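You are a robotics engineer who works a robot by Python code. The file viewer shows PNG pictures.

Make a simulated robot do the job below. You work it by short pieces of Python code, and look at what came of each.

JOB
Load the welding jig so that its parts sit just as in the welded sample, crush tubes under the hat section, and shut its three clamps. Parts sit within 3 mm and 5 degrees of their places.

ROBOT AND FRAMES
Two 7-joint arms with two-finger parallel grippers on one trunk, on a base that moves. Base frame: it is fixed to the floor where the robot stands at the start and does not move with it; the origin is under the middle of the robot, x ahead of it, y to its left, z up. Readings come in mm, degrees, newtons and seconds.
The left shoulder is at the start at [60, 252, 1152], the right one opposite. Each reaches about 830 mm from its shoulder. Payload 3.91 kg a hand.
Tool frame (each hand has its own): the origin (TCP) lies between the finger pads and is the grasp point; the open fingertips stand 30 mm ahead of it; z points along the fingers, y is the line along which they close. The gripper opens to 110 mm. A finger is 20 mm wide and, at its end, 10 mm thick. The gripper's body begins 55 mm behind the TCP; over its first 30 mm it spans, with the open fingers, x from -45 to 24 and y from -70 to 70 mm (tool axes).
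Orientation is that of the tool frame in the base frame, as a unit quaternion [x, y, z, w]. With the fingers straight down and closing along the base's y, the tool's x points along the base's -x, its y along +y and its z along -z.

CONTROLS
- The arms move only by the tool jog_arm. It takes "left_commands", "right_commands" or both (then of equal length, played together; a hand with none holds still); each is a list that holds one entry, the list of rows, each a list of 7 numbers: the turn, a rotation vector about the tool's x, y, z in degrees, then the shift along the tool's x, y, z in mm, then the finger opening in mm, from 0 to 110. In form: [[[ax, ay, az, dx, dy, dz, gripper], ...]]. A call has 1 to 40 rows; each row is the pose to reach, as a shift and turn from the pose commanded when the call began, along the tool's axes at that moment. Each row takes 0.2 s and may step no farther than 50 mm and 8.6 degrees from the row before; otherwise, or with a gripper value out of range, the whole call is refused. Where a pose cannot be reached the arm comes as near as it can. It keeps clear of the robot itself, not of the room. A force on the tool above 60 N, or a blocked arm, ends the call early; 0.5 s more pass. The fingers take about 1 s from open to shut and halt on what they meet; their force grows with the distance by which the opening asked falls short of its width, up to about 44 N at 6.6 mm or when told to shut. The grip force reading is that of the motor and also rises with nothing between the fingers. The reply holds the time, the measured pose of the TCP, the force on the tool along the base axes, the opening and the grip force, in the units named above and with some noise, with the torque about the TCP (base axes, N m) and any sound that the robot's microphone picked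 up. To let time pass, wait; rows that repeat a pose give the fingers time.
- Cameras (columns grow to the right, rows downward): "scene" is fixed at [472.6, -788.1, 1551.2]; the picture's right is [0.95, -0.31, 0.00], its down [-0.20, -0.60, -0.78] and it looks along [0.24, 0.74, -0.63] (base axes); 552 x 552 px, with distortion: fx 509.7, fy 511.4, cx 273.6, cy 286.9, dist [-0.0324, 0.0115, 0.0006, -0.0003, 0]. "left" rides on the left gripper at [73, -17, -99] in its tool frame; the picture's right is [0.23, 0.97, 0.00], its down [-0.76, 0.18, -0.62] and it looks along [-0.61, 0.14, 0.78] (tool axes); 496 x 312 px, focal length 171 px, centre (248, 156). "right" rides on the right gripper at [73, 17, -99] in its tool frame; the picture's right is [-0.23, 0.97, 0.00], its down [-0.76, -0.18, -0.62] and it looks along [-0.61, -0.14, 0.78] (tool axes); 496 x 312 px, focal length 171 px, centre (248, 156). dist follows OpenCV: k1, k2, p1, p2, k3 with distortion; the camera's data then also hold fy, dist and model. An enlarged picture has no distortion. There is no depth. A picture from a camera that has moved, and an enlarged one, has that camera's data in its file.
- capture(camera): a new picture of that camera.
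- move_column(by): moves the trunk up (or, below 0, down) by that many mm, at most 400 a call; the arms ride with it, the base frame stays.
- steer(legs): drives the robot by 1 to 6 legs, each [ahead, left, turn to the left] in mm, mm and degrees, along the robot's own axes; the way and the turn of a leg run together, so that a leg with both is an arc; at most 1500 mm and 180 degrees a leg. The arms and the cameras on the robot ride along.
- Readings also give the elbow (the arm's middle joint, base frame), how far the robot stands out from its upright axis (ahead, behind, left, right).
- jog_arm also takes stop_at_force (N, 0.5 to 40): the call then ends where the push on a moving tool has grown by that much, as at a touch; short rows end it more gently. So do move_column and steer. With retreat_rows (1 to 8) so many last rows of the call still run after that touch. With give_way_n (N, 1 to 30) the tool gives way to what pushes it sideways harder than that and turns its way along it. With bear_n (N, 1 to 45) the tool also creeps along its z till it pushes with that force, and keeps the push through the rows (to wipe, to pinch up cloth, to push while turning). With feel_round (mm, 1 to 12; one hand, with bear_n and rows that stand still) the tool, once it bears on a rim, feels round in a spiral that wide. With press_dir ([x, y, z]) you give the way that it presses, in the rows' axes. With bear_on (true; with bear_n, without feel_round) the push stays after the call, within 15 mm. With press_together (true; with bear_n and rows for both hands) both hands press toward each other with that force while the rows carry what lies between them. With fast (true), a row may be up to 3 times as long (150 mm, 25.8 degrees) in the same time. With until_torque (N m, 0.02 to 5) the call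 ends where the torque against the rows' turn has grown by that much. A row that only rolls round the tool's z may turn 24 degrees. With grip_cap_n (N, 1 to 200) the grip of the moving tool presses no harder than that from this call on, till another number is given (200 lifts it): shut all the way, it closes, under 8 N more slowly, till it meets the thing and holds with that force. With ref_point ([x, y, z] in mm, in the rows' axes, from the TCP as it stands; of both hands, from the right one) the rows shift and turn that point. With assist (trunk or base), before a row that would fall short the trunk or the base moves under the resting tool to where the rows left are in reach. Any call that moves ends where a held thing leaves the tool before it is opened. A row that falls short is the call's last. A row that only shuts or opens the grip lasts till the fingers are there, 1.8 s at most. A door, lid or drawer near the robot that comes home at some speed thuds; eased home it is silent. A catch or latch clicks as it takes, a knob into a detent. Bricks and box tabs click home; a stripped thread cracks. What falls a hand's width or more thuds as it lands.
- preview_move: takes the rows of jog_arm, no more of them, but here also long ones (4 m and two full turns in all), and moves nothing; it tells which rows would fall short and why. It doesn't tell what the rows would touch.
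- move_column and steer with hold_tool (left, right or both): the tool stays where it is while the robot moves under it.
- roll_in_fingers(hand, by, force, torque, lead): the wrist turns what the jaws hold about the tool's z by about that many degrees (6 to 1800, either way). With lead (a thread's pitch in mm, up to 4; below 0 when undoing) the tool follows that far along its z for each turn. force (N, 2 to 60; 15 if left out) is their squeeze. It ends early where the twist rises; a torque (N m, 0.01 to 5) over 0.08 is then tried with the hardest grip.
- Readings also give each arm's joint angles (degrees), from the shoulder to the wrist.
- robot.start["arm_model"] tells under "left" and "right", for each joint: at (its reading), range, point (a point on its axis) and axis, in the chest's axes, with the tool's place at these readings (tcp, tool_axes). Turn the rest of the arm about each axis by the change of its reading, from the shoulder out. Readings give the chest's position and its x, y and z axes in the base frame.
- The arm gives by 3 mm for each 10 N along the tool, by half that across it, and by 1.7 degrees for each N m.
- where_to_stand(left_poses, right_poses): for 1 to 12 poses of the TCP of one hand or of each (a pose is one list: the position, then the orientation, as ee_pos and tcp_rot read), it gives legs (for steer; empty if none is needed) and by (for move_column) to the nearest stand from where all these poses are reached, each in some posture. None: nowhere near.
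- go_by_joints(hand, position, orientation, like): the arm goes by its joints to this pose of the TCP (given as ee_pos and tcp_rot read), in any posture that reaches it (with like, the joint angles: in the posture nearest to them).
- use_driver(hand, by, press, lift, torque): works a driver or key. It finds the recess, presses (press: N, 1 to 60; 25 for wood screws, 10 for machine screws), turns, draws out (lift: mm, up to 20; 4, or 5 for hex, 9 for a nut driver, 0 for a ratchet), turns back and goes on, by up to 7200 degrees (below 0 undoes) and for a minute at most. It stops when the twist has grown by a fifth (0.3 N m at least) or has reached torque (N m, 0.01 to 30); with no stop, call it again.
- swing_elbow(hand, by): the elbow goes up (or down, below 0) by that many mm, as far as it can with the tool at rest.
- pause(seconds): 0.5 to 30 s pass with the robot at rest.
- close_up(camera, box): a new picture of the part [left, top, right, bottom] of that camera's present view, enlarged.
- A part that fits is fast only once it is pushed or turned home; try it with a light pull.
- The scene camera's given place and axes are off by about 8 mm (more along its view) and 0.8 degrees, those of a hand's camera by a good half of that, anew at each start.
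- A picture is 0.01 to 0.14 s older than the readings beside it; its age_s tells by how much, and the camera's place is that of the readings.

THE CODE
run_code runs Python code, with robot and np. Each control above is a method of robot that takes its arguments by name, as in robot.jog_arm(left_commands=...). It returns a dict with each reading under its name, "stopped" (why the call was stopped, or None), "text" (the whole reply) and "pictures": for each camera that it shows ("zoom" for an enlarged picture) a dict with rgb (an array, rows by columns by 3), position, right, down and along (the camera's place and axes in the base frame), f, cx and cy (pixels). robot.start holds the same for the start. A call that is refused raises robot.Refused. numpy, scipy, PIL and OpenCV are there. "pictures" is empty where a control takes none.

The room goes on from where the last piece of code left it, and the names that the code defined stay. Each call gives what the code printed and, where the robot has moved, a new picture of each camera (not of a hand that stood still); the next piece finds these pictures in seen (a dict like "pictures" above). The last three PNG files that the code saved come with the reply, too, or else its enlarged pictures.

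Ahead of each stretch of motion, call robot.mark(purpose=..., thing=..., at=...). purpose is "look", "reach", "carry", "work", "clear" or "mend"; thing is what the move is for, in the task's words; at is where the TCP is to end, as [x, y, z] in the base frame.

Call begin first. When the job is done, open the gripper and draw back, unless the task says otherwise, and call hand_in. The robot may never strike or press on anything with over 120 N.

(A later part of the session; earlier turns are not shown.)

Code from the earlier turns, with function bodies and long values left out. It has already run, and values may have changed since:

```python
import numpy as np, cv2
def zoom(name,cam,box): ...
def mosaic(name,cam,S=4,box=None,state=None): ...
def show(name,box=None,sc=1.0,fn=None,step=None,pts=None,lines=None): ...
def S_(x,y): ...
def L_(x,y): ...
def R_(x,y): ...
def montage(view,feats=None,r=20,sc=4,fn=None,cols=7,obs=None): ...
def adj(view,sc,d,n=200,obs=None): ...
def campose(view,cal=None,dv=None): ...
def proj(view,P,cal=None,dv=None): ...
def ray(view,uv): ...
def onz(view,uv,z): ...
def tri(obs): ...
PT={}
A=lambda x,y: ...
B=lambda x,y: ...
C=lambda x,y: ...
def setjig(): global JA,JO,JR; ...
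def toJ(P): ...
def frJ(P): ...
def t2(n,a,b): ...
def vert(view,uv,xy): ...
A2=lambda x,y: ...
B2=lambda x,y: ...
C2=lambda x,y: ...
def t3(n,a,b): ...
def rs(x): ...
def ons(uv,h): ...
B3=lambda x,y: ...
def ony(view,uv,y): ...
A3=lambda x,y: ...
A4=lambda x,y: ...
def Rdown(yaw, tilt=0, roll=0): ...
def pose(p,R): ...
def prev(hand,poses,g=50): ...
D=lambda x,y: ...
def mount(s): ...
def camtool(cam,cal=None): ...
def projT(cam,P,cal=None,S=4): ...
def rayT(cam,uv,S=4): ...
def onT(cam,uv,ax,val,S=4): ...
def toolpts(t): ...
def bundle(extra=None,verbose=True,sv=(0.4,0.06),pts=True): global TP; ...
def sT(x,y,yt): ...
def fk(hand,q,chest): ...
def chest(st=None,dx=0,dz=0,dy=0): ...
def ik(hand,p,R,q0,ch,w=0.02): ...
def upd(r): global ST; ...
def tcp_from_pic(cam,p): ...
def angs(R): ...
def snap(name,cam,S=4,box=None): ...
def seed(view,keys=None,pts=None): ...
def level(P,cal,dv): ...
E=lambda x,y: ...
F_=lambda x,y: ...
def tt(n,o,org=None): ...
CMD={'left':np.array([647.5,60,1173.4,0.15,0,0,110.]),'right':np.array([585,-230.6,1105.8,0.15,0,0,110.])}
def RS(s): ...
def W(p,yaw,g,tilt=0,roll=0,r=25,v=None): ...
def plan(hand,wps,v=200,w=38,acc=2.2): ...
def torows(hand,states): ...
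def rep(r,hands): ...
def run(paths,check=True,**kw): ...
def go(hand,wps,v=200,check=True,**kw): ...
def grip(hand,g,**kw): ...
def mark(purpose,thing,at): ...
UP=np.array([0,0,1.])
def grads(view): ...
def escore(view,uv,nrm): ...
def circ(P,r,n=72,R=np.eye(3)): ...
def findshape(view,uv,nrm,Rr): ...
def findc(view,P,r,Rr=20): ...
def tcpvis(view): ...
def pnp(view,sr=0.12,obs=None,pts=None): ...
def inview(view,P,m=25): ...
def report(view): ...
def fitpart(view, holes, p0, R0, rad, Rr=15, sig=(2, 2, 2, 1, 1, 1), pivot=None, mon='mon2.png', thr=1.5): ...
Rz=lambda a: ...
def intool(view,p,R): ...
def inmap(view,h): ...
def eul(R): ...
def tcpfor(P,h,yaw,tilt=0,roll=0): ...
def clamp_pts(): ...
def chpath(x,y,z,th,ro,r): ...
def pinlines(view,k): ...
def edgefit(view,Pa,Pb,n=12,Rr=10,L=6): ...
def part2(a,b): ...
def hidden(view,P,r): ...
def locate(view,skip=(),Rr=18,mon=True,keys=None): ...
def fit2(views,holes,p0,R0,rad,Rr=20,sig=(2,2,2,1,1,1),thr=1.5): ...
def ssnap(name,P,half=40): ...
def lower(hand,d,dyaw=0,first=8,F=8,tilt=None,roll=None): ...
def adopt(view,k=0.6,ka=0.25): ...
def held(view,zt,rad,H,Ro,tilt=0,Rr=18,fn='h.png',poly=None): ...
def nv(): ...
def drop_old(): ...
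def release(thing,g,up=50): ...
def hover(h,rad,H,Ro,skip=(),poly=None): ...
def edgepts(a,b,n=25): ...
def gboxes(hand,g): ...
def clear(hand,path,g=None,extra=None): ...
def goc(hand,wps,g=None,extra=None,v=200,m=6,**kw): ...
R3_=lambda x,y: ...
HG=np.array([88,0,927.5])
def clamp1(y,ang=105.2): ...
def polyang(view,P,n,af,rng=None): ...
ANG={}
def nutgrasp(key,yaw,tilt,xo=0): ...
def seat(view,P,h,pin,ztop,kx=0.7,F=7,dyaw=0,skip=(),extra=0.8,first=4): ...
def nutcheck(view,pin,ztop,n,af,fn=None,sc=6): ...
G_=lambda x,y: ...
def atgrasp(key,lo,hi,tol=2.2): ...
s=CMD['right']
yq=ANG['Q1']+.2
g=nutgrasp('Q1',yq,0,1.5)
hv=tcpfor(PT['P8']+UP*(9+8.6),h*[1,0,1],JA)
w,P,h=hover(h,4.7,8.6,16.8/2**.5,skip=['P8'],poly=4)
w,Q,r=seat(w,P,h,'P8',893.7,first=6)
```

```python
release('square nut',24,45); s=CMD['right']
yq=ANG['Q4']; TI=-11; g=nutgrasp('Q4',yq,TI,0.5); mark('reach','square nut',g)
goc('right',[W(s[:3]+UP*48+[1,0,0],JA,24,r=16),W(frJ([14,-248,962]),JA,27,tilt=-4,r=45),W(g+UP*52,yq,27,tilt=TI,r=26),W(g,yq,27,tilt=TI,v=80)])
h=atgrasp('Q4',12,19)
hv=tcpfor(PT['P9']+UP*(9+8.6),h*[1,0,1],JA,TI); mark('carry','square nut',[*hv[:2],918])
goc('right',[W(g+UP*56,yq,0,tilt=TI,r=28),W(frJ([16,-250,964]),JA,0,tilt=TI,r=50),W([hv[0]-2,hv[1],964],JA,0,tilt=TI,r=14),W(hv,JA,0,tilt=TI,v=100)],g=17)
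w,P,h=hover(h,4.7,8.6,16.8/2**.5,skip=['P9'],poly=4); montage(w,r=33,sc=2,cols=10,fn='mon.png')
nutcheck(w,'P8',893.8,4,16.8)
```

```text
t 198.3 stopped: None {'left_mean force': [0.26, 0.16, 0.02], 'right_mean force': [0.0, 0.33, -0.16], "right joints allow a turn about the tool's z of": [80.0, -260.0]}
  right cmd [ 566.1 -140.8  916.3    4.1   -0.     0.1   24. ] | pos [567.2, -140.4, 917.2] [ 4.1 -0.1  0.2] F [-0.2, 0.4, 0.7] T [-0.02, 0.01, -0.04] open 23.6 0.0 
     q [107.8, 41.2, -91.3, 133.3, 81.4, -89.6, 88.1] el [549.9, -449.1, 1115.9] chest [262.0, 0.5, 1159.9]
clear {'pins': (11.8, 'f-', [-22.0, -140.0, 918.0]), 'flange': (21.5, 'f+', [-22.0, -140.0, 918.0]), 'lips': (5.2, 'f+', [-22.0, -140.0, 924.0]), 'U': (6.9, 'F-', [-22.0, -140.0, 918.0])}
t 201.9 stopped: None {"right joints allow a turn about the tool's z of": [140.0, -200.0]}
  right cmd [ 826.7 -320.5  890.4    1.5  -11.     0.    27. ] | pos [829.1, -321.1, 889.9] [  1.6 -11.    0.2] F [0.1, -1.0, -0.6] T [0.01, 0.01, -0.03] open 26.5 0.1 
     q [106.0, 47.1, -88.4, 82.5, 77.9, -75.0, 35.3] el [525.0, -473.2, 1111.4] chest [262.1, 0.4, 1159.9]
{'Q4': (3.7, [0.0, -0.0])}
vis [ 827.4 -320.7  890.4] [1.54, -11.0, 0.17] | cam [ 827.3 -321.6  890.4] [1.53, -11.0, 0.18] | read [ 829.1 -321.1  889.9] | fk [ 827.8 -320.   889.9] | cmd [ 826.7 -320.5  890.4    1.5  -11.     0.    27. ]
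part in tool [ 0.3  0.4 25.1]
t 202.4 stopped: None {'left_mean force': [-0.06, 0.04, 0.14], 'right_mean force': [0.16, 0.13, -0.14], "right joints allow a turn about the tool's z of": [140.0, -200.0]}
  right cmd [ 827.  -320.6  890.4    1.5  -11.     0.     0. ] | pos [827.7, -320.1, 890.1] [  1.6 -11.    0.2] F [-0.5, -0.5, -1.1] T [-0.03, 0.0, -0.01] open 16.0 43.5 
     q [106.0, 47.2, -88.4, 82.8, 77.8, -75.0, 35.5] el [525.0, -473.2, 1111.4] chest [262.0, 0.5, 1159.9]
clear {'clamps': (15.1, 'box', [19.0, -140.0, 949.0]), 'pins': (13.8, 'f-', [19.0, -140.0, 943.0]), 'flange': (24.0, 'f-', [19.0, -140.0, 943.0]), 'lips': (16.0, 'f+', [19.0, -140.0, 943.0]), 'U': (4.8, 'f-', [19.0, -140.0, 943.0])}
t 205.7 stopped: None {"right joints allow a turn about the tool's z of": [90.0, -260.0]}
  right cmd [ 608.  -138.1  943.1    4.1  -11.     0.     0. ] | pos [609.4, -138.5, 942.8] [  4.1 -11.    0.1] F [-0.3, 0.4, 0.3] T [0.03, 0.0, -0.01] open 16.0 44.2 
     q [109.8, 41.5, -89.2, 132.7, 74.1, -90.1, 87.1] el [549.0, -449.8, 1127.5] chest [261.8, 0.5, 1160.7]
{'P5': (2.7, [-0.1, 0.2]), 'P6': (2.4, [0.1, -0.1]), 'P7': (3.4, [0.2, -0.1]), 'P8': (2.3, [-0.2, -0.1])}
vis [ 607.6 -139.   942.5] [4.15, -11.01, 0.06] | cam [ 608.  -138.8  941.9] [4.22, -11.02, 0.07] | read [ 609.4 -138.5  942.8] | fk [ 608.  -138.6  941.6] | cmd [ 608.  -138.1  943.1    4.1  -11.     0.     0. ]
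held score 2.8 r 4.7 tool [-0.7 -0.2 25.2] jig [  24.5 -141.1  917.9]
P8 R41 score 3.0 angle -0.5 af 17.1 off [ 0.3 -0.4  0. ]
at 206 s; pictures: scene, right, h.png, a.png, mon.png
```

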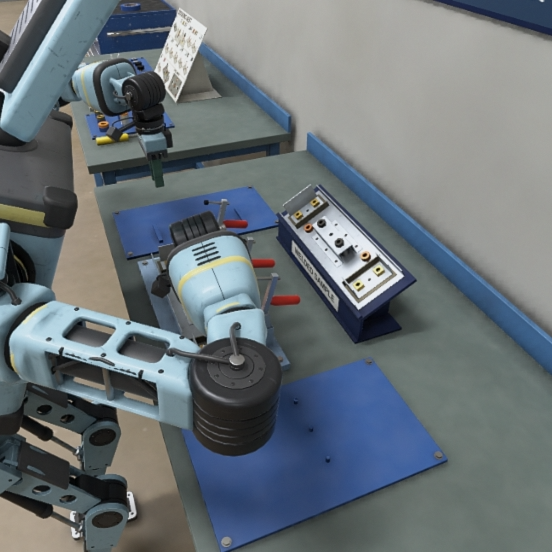

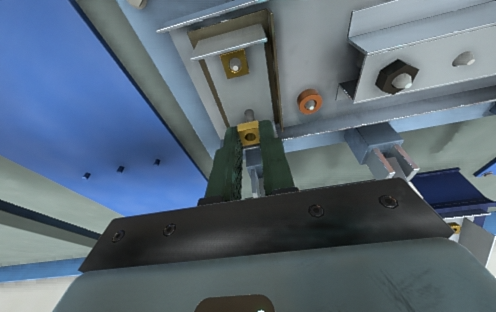

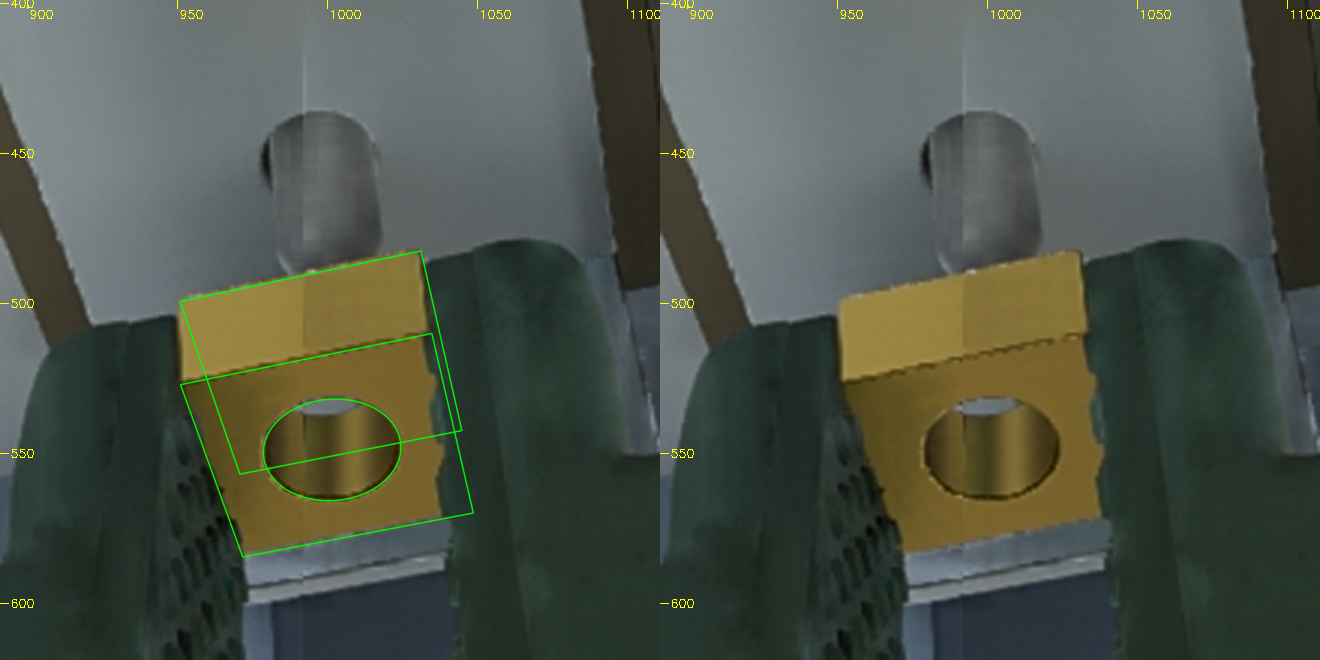

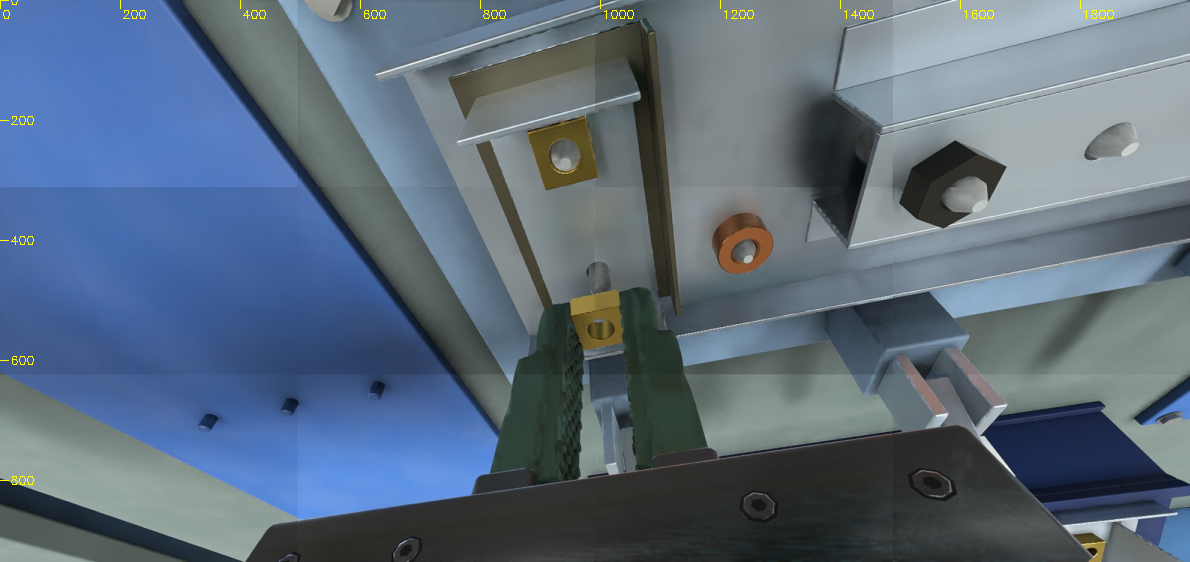

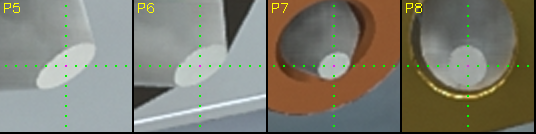

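```python
w,Q,r=seat(w,P,h,'P9',893.9,first=6)
```

```text
t 207.6 stopped: None {"right joints allow a turn about the tool's z of": [90.0, -270.0]}
  right cmd [ 607.4 -137.9  918.     4.1  -11.     0.     0. ] | pos [608.0, -137.5, 918.2] [  4.1 -11.1   0.1] F [0.2, -0.3, 1.7] T [0.01, -0.04, 0.03] open 16.0 43.3 
     q [107.0, 41.2, -91.1, 132.1, 69.9, -88.7, 87.2] el [548.0, -444.6, 1113.9] chest [261.6, 0.5, 1160.8]
{'P6': (2.4, [0.1, -0.0]), 'P7': (3.3, [-0.0, -0.2]), 'P8': (2.6, [0.0, 0.2]), 'P9': (1.4, [-0.1, -0.0])}
vis [ 607.4 -137.6  918.8] [4.16, -11.06, 0.09] | cam [ 608.4 -138.   918.4] [4.11, -11.08, 0.08] | read [ 608.  -137.5  918.2] | fk [ 608.  -137.2  918.1] | cmd [ 607.4 -137.9  918.     4.1  -11.     0.     0. ]
part top now [  24.4 -139.7  894.2] want [  24. -140.] 893.9
at 208 s; pictures: scene, right, a.png
```

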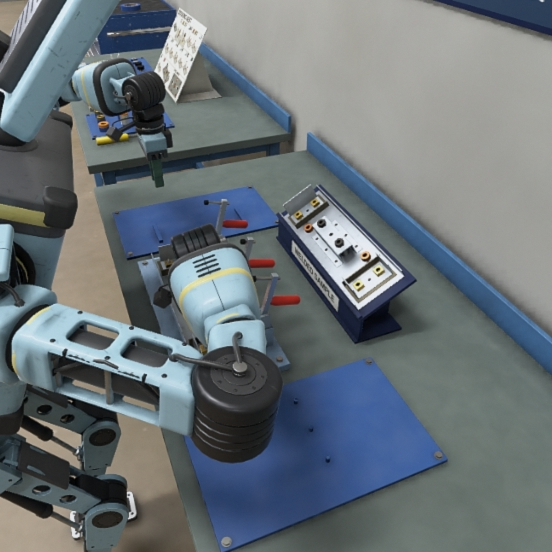

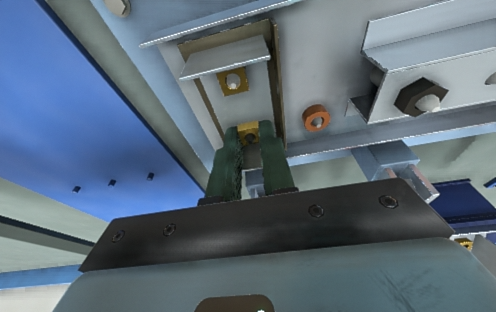

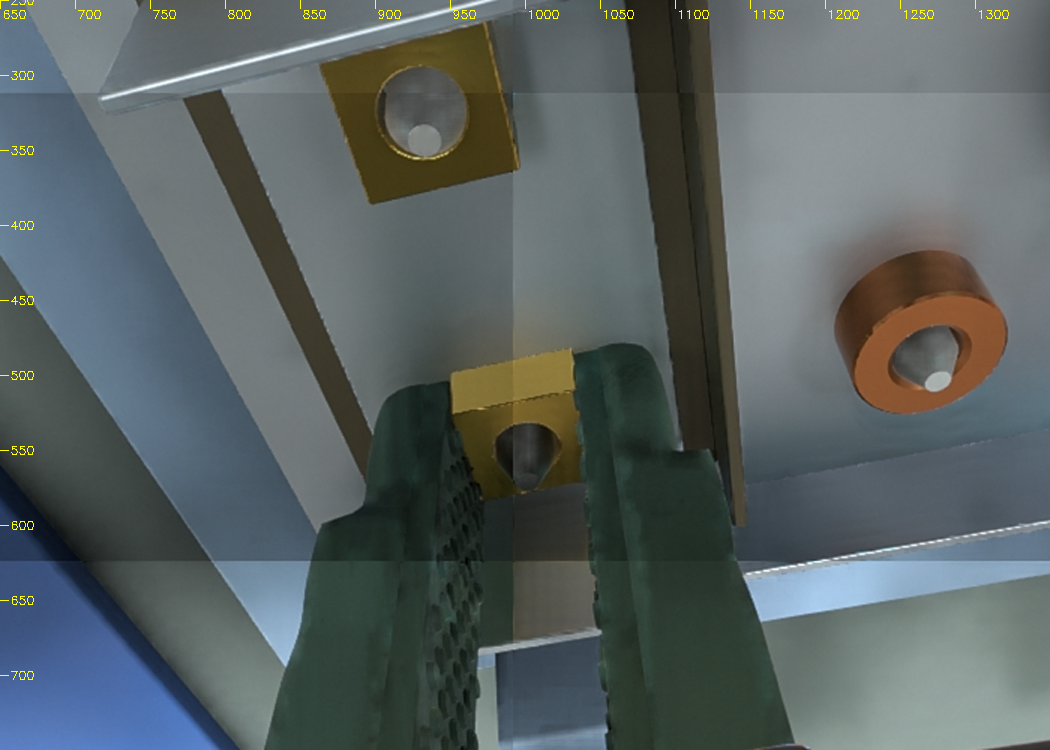

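```python
NH=52.;DEP=20.
def hpt(y,ang):
    a=np.radians(ang-90); u=np.array([np.sin(a),0,np.cos(a)]); n=np.array([u[2],0,-u[0]]); return frJ(HG+[0,y,0]+37.5*u+NH*n)
def ctilt(ang): return -18+(ang/105.2)*33
def cpose(y,ang): return hpt(y,ang)-Rdown(JA,ctilt(ang)).apply([0,0,DEP])
def arc(y,a0,a1,step,ease=True):
    n=int(np.ceil(abs(a1-a0)/step)); t=np.linspace(0,1,n+1)[1:]
    if ease: t=0.5*t+0.5*(3*t*t-2*t**3)
    return np.array([[*cpose(y,a),JA,ctilt(a),0,0] for a in a0+(a1-a0)*t])
release('square nut',24,60); s=CMD['right']; yc=-140
g=cpose(yc,105.2); mark('reach','right clamp handle',g)
wp=[W(s[:3]+RS(s).apply([0,0,-40]),JA,24,tilt=TI,r=14),W(frJ([18,yc,1004]),JA,44,tilt=-8,r=22),W(frJ([120,yc,1002]),JA,44,tilt=10,r=25),W(g,JA,32,tilt=15,v=90)]
pp=plan('right',wp,170); print(robot.preview_move(right_commands=[torows('right',np.vstack([pp,arc(yc,105.2,-3,8)]))])['text'])
goc('right',wp,v=170,m=4)
w=nv(); snap(w,'right'); report(w)
show(w,[0,0,1984,936],0.7,'a.png',lines=[proj(w,[hpt(yc,105.2)+JR@np.array([.965,0,-.262])*t for t in(-38,15.7)])])
```

```text
t 208.1 stopped: None {'left_mean force': [-0.03, 0.2, 0.0], 'right_mean force': [-0.2, -0.24, 0.72], "right joints allow a turn about the tool's z of": [90.0, -270.0]}
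  right cmd [ 607.4 -137.9  918.     4.1  -11.     0.    24. ] | pos [607.9, -137.6, 918.1] [  4.1 -11.1   0.1] F [-0.2, -0.3, 0.7] T [-0.01, -0.02, 0.0] open 23.6 0.0 
     q [107.0, 41.2, -91.1, 132.1, 69.9, -88.8, 87.2] el [548.0, -444.6, 1113.9] chest [261.8, 0.5, 1160.7]
every row is in reach
clear {'clamps': (7.2, 'f-', [153.0, -140.0, 969.0]), 'pins': (11.8, 'f-', [18.0, -140.0, 925.0]), 'flange': (20.9, 'f-', [18.0, -140.0, 923.0]), 'lips': (5.2, 'f+', [18.0, -140.0, 925.0]), 'U': (10.2, 'f+', [19.0, -140.0, 920.0])}
t 210.7 stopped: None {"right joints allow a turn about the tool's z of": [120.0, -220.0]}
  right cmd [ 741.4 -128.5  969.4    4.1   15.     0.    32. ] | pos [740.6, -128.4, 968.5] [ 4.2 14.9 -0.2] F [0.8, -0.1, -0.4] T [-0.03, -0.02, 0.02] open 33.4 0.1 
     q [111.7, 24.9, -84.3, 81.2, 98.3, -102.4, 53.6] el [593.8, -365.6, 1136.2] chest [261.9, 0.4, 1160.3]
vis [ 741.5 -129.8  968.9] [4.21, 14.98, -0.33] | cam [ 741.5 -129.8  968.9] [4.21, 14.98, -0.33] | read [ 740.6 -128.4  968.5] | fk [ 741.7 -128.6  968.7] | cmd [ 741.4 -128.5  969.4    4.1   15.     0.    32. ]
at 211 s; pictures: scene, right, a.png
```

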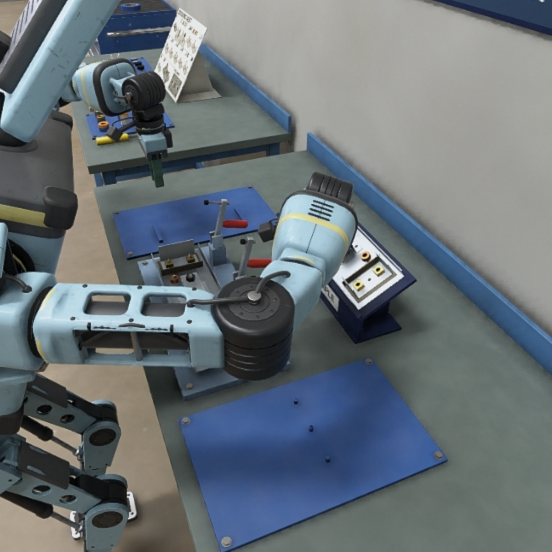

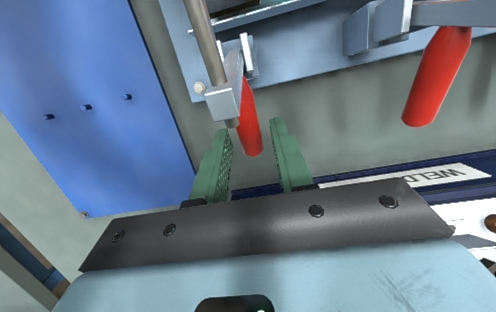

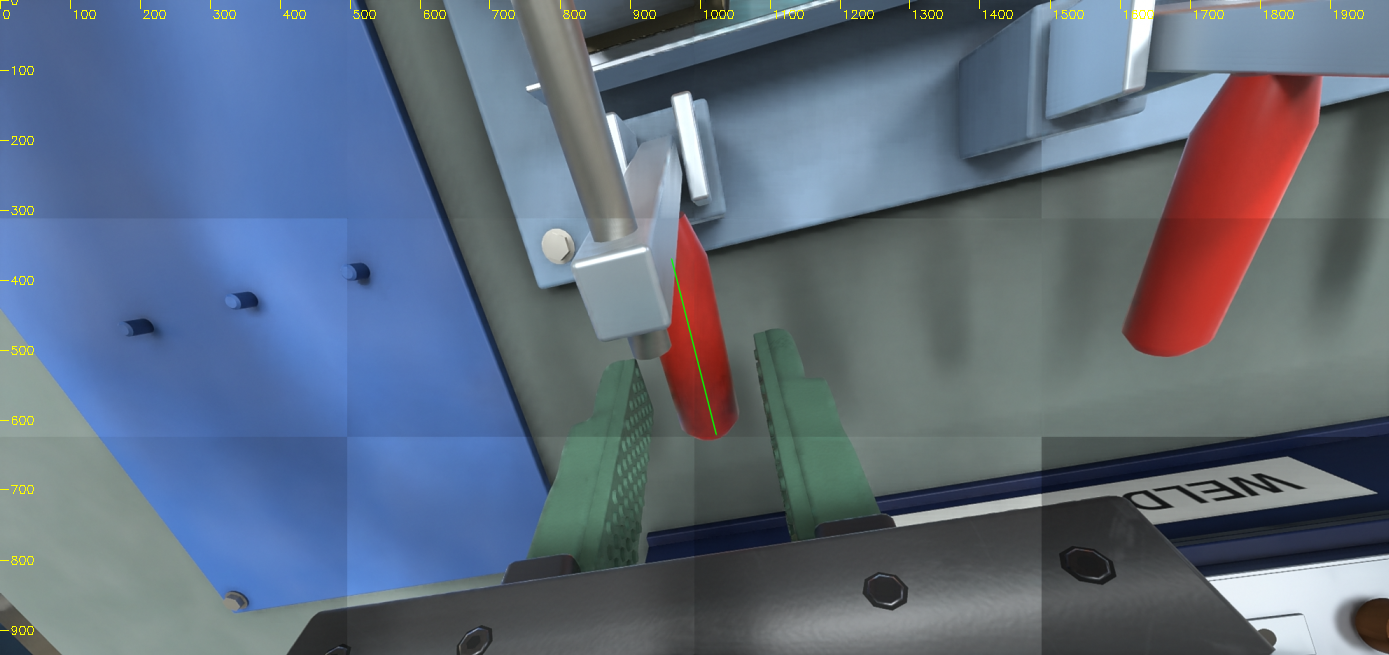

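```python
mark('work','right clamp',cpose(yc,0))
r=grip('right',0,grip_cap_n=20)
r=run({'right':arc(yc,105.2,20,4.2,False)},stop_at_force=25)
w=nv(); snap(w,'right'); locate(w,mon=False)
def cl_lines(view,y,ang):
    a=np.radians(ang-90); u=np.array([np.sin(a),0,np.cos(a)]); n=np.array([u[2],0,-u[0]]); o=HG+[0,y,0]; L=17.7 if abs(y)<50 else 43.5
    return [proj(view,frJ(np.array(l))) for l in([o+37.5*u+5*n,o+37.5*u+67.7*n],[o+88*u+12*n,o+88*u-L*n],[o+95*u+a_*5*n+[0,b_*6,0] for a_,b_ in((1,1),(1,-1),(-1,-1),(-1,1),(1,1))])]
show(w,[300,0,1700,936],1,'a.png',lines=cl_lines(w,yc,20))
```

```text
t 212.1 stopped: None {'left_mean force': [-0.05, -0.13, 0.02], 'right_mean force': [0.1, 0.25, 0.07], "right joints allow a turn about the tool's z of": [120.0, -220.0]}
  right cmd [ 741.4 -128.5  969.4    4.1   15.     0.     0. ] | pos [740.5, -128.0, 968.5] [ 4.1 14.8 -0.3] F [-0.4, 0.4, -0.7] T [-0.02, 0.02, -0.03] open 17.9 16.8 
     q [111.7, 24.8, -84.3, 81.2, 98.3, -102.4, 53.7] el [593.8, -365.6, 1136.2] chest [261.9, 0.5, 1160.3]
t 216.7 stopped: None {"right joints allow a turn about the tool's z of": [90.0, -250.0]}
  right cmd [ 654.9 -134.7 1008.8    4.1  -11.7    0.     0. ] | pos [658.0, -134.5, 1009.2] [  4.5 -12.4  -0.1] F [5.0, 2.2, -4.7] T [0.01, -0.27, 0.03] open 17.9 17.3 
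     q [117.2, 39.3, -83.8, 123.4, 83.1, -93.0, 79.2] el [559.9, -436.5, 1162.9] chest [263.3, 0.2, 1160.7]
{'P7': (3.3, [1.0, 1.3]), 'P9': (1.5, [-1.3, -1.1])}
vis [ 653.9 -137.2 1019.3] [4.17, -12.43, -0.15] | cam [ 657.8 -134.9 1009. ] [4.39, -12.41, -0.11] | read [ 658.  -134.5 1009.2] | fk [ 657.6 -134.1 1009.7] | cmd [ 654.9 -134.7 1008.8    4.1  -11.7    0.     0. ]
at 217 s; pictures: scene, right, a.png
```

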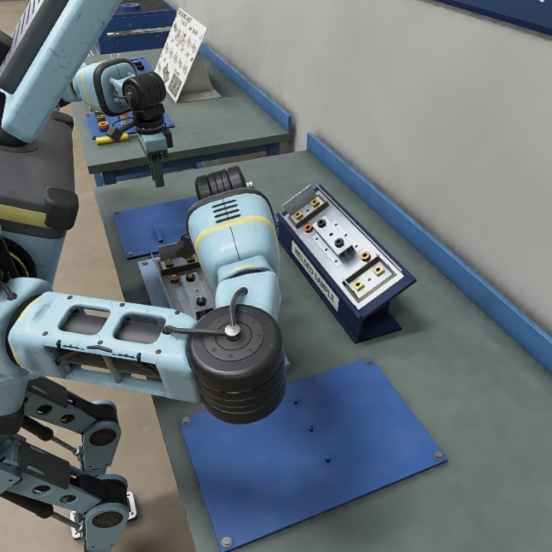

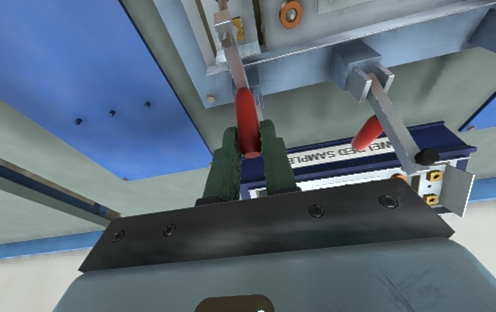

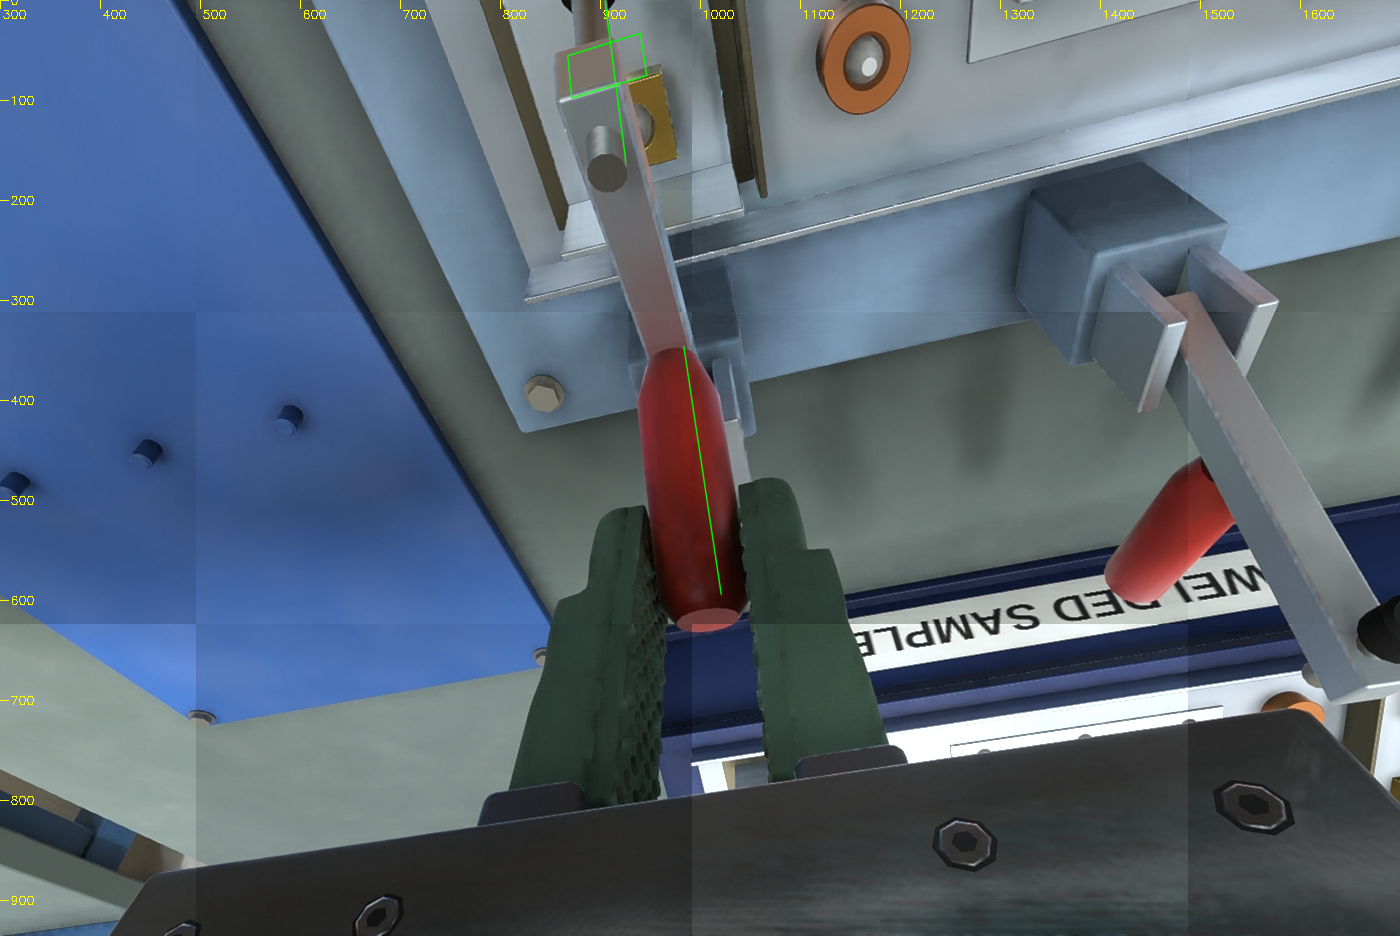

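```python
locate(w,keys=['P7'],mon=False)
def clang(view,uv,y,un=(88,12)):
    P=ony(view,uv,y)-HG; a=np.degrees(np.arctan2(P[2],-P[0])-np.arctan2(un[1],un[0])); print('pt',P+HG,'r',round(np.hypot(P[0],P[2]),1),'model r',round(np.hypot(*un),1),'angle',round(a,1)); 
    def e(ang):
        a=np.radians(ang-90); u=np.array([np.sin(a),0,np.cos(a)]); n=np.array([u[2],0,-u[0]]); return np.linalg.norm(proj(view,frJ(HG+[0,y,0]+un[0]*u+un[1]*n))-uv)
    b=min((e(a),a) for a in np.arange(-10,40,.1)); print('  best',np.round(b,1)); return b[1]
clang(w,[907,173],yc); clang(w,[1008,619],yc,(37.5,67.7))
show(w,[700,0,1300,700],1.3,'a.png',lines=cl_lines(w,yc,24))
```

```text
{'P7': (3.3, [0.0, -0.0])}
vis [ 656.9 -134.3 1008.9] [4.4, -12.39, -0.12] | cam [ 657.8 -134.9 1009. ] [4.39, -12.41, -0.11] | read [ 658.  -134.5 1009.2] | fk [ 657.6 -134.1 1009.7] | cmd [ 654.9 -134.7 1008.8    4.1  -11.7    0.     0. ]
pt [  11.  -140.   966.8] r 86.4 model r 88.8 angle 19.3
  best [ 2.8 20.9]
pt [  76.1 -140.  1001.7] r 75.2 model r 77.4 angle 19.9
  best [ 1.7 18.5]
at 217 s; pictures: a.png
```

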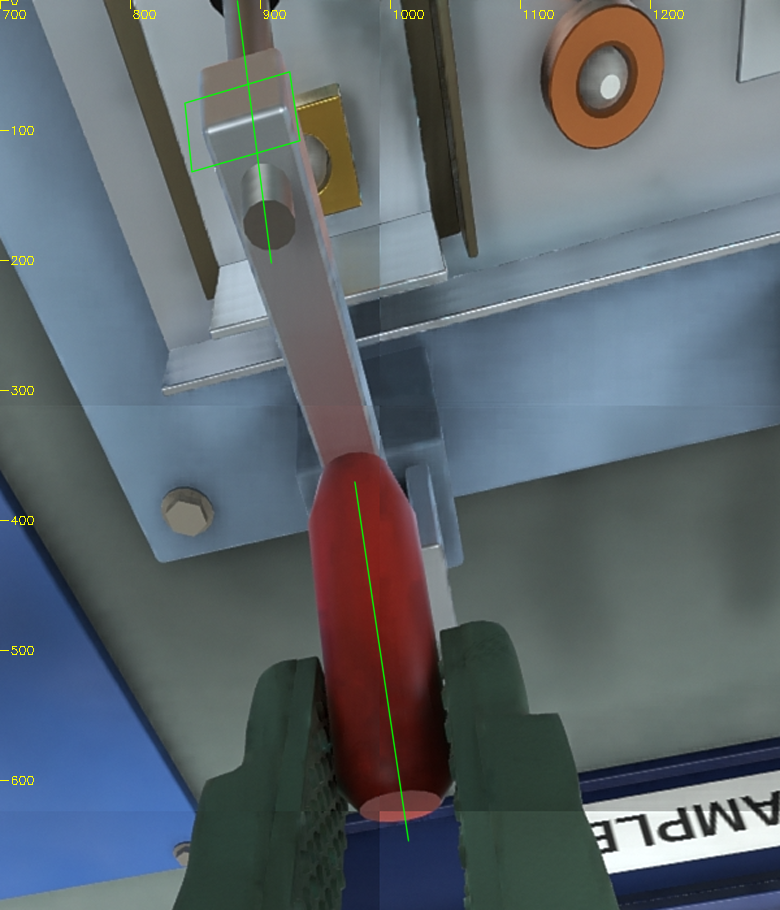

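```python
r=run({'right':arc(yc,20,-4,3,False)},stop_at_force=22,grip_cap_n=28)
w=nv(); snap(w,'right'); locate(w,keys=['P7','P6','P5'],mon=False)
show(w,[300,0,1700,936],1,'a.png',lines=cl_lines(w,yc,0))
```

```text
t 218.7 stopped: None {"right joints allow a turn about the tool's z of": [90.0, -260.0], 'heard': 'click'}
  right cmd [ 628.8 -136.6  995.6    4.1  -19.3    0.     0. ] | pos [636.1, -135.7, 999.6] [  3.9 -20.2  -0.1] F [12.8, 2.1, 5.3] T [-0.18, -0.13, -0.01] open 17.5 25.9 
     q [116.1, 41.2, -85.1, 133.2, 73.9, -92.7, 87.4] el [549.3, -446.9, 1156.2] chest [263.7, 0.6, 1160.0]
{'P7': (3.5, [0.0, -0.0])}
vis [ 634.6 -135.8  999.4] [3.76, -20.2, -0.13] | cam [ 634.8 -136.5  999.4] [3.75, -20.2, -0.12] | read [ 636.1 -135.7  999.6] | fk [ 635.6 -135.6  999.8] | cmd [ 628.8 -136.6  995.6    4.1  -19.3    0.     0. ]
at 219 s; pictures: scene, right, a.png
```

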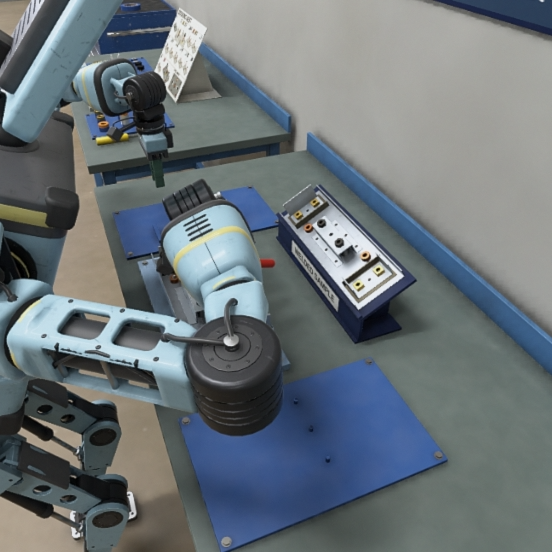

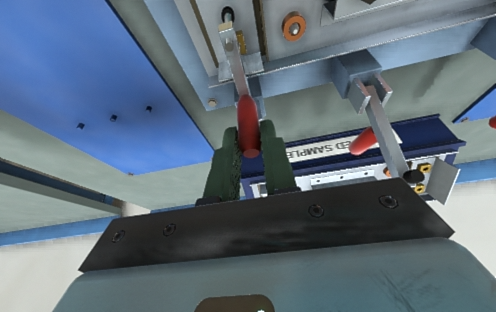

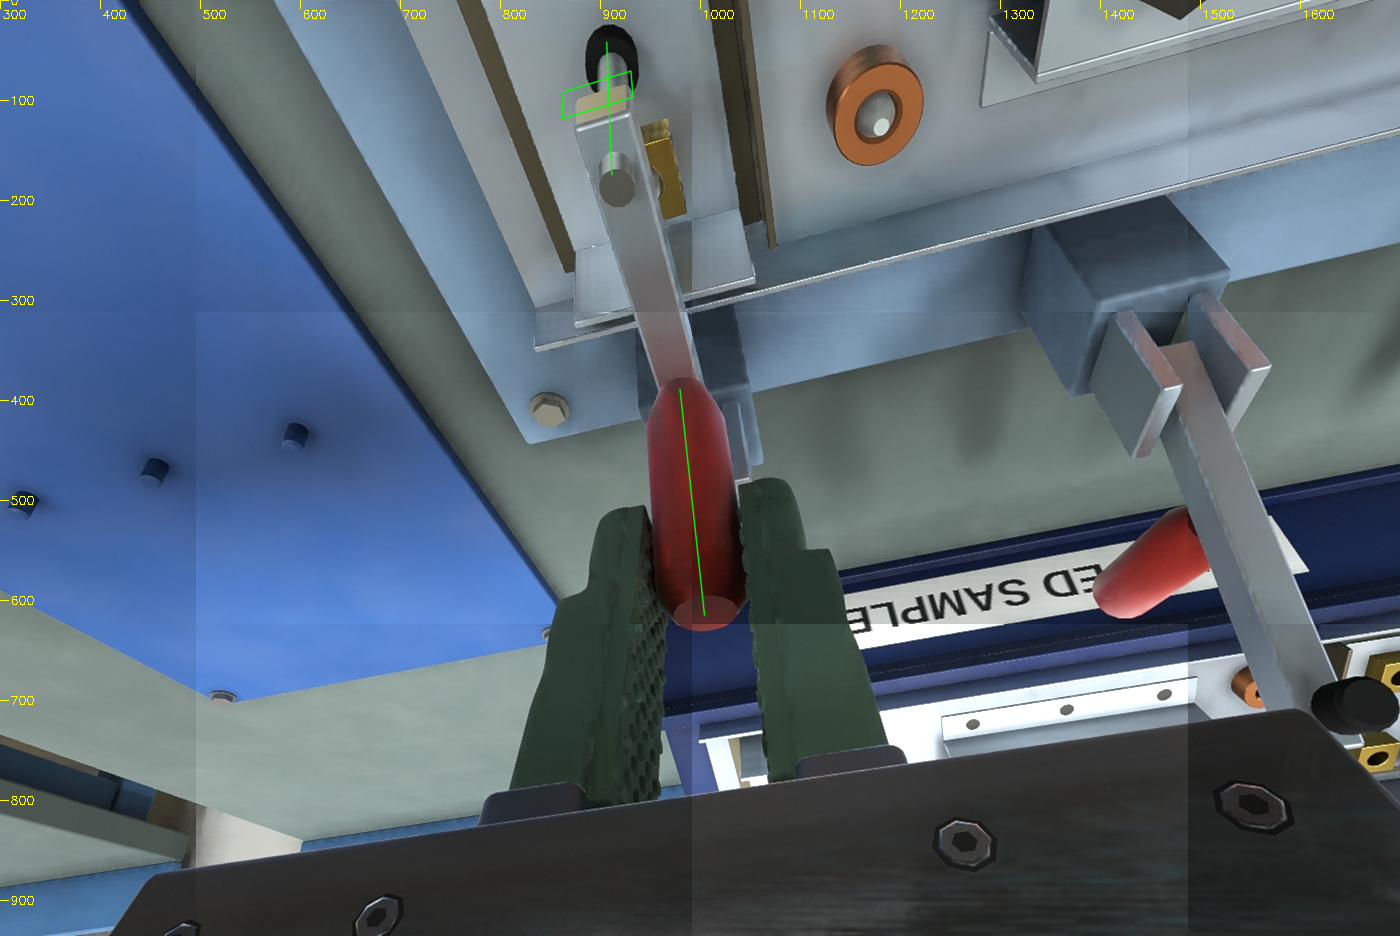

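```python
STATE={140:105.2,-18:105.2,-140:0}
CLP=np.vstack([clamp1(y,a) for y,a in STATE.items()])
mark('clear','right clamp handle',cpose(yc,0)+UP*40)
run({'right':np.array([[*cpose(yc,0),JA,ctilt(0),0,32]]*2)},False)
s=CMD['right']; yc=-18
g=cpose(yc,105.2); mark('reach','middle clamp handle',g)
wp=[W(frJ([85,-140,1016]),JA,34,tilt=-10,r=20),W(frJ([162,-24,1016]),JA,34,tilt=13,r=20),W(g,JA,32,tilt=15,v=90)]
pp=plan('right',wp,170); print(robot.preview_move(right_commands=[torows('right',np.vstack([pp,arc(yc,105.2,-4,8)]))])['text'])
goc('right',wp,v=170,m=4)
w=nv(); snap(w,'right'); report(w)
show(w,[0,0,1984,936],0.7,'a.png',lines=cl_lines(w,yc,105.2)[:2]+cl_lines(w,-140,0)[:1])
ssnap('S6',frJ([40,-140,930])); u=proj('S6',frJ([40,-140,930])); show('S6',[u[0]-276,u[1]-276,u[0]+276,u[1]+276],1.5,'b.png',lines=cl_lines('S6',-140,0)[:2])
```

```text
t 219.4 stopped: None {"right joints allow a turn about the tool's z of": [90.0, -260.0]}
  right cmd [ 632.8 -136.3  998.5    4.1  -18.     0.    32. ] | pos [633.4, -135.5, 998.3] [  3.7 -18.2   0.1] F [1.0, 0.1, 0.4] T [0.02, 0.02, 0.02] open 32.7 0.1 
     q [116.0, 40.8, -84.9, 132.0, 75.9, -92.9, 86.6] el [552.9, -445.2, 1158.2] chest [262.5, -0.2, 1159.5]
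every row is in reach
clear {'clamps': (5.1, 'f+', [157.0, -21.0, 989.0])}
t 221.8 stopped: None {"right joints allow a turn about the tool's z of": [110.0, -230.0]}
  right cmd [732.6  -6.8 969.4   4.1  15.    0.   32. ] | pos [734.0, -5.8, 968.7] [ 4.2 14.7 -0.1] F [0.4, -0.2, 0.3] T [0.05, 0.02, 0.03] open 32.7 0.0 
     q [113.3, 6.8, -86.0, 69.4, 99.5, -100.4, 59.8] el [617.7, -261.7, 1141.2] chest [262.4, -0.3, 1159.2]
vis [733.6  -6.  969.8] [4.24, 14.74, -0.07] | cam [733.6  -6.  969.8] [4.24, 14.74, -0.07] | read [734.   -5.8 968.7] | fk [734.5  -6.3 969.8] | cmd [732.6  -6.8 969.4   4.1  15.    0.   32. ]
at 222 s; pictures: scene, right, a.png, b.png
```

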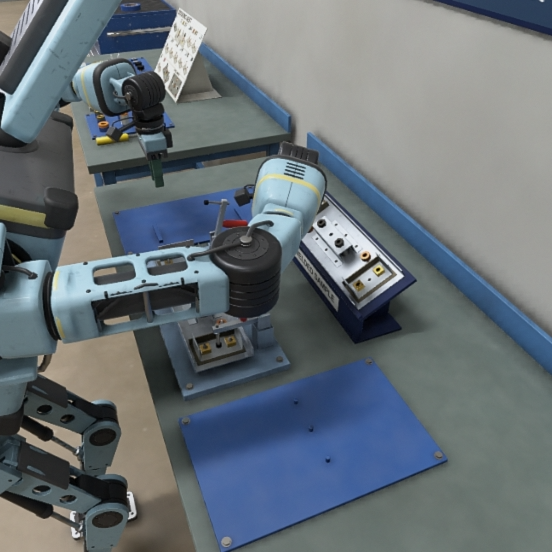

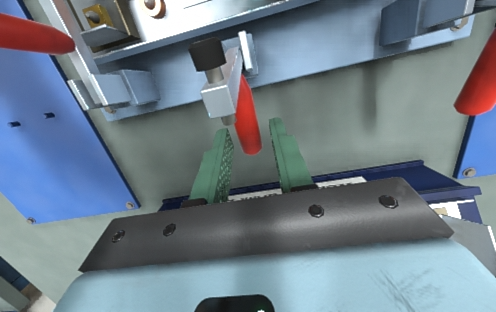

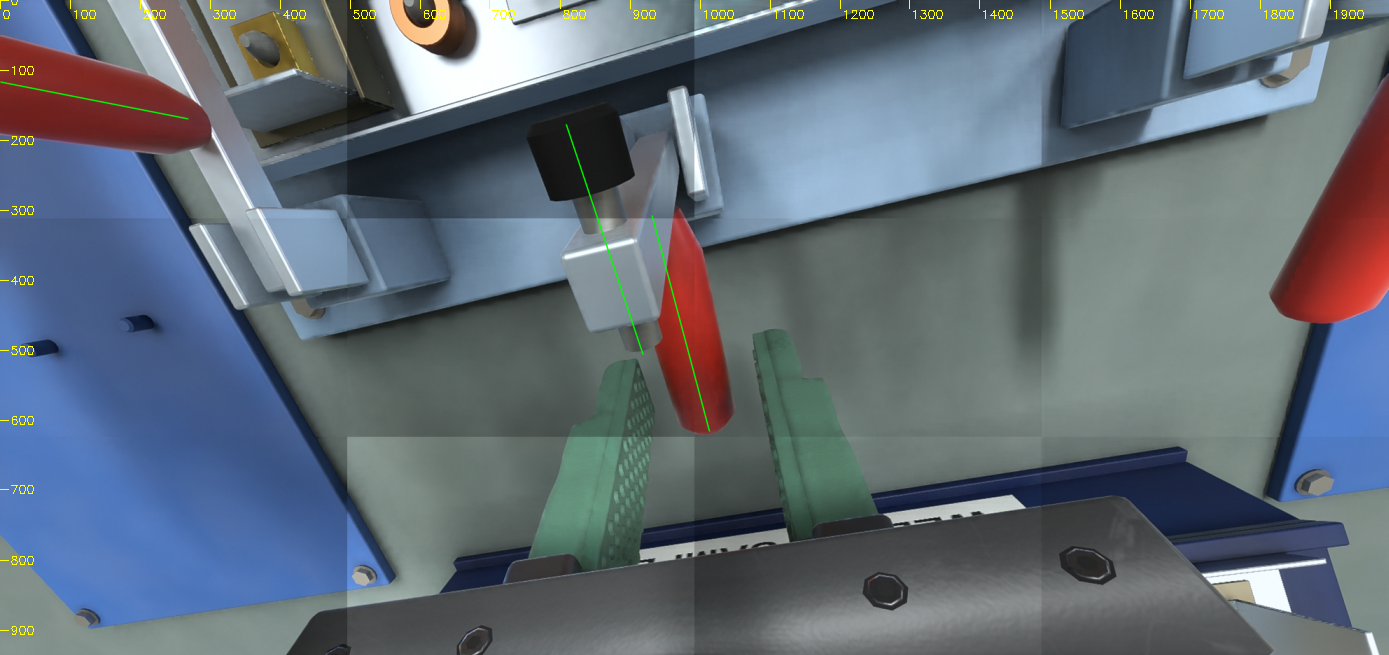

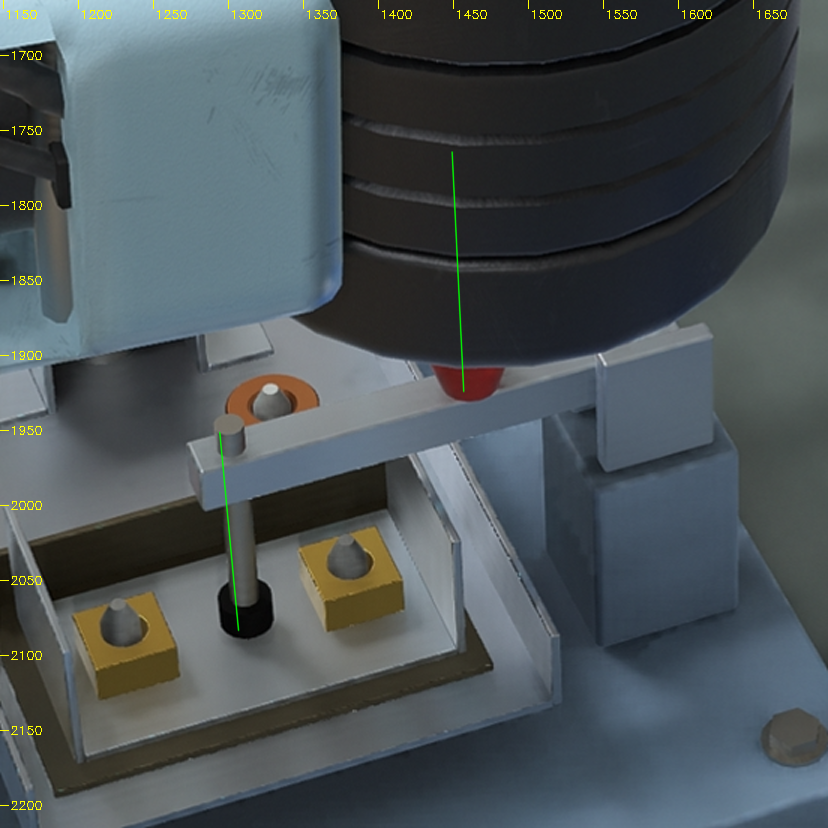

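```python
CMD['right'][:3]+=[0.7,0.6,0]
mark('work','middle clamp',cpose(yc,0))
r=grip('right',0,grip_cap_n=24)
r=run({'right':arc(yc,105.2,-4,4.2,False)},stop_at_force=28)
w=nv(); snap(w,'right'); locate(w,keys=['P7','P6','P4'],mon=False)
show(w,[300,0,1700,936],1,'a.png',lines=cl_lines(w,yc,0)[:2])
```

```text
t 222.8 stopped: None {'left_mean force': [-0.13, 0.39, 0.16], 'right_mean force': [0.2, -0.16, 0.28], "right joints allow a turn about the tool's z of": [110.0, -230.0]}
  right cmd [733.3  -6.2 969.4   4.1  15.    0.    0. ] | pos [735.0, -6.5, 969.8] [ 4.2 14.7  0. ] F [-0.3, -0.4, -1.0] T [0.03, -0.01, -0.05] open 17.8 21.7 
     q [113.3, 6.8, -86.0, 69.4, 99.4, -100.5, 59.9] el [617.7, -261.7, 1141.2] chest [262.4, -0.3, 1159.2]
t 228.4 stopped: None {"right joints allow a turn about the tool's z of": [80.0, -270.0], 'heard': 'click'}
  right cmd [620.1 -14.9 995.6   4.1 -19.3   0.    0. ] | pos [627.4, -13.8, 998.4] [  3.9 -19.8  -0.3] F [18.1, 4.9, 7.0] T [-0.12, -0.37, -0.01] open 17.9 22.3 
     q [119.8, 17.9, -88.9, 121.6, 75.1, -93.1, 99.6] el [608.0, -322.5, 1176.9] chest [263.9, 0.5, 1159.6]
{'P7': (3.4, [0.0, -0.4]), 'P6': (2.9, [-0.1, 0.5]), 'P4': (2.8, [0.0, -0.2])}
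vis [626.2 -14.3 999.7] [3.83, -19.8, -0.13] | cam [627.2 -13.3 999.6] [3.81, -19.86, -0.11] | read [627.4 -13.8 998.4] | fk [627.5 -14.2 999.4] | cmd [620.1 -14.9 995.6   4.1 -19.3   0.    0. ]
at 228 s; pictures: scene, right, a.png
```

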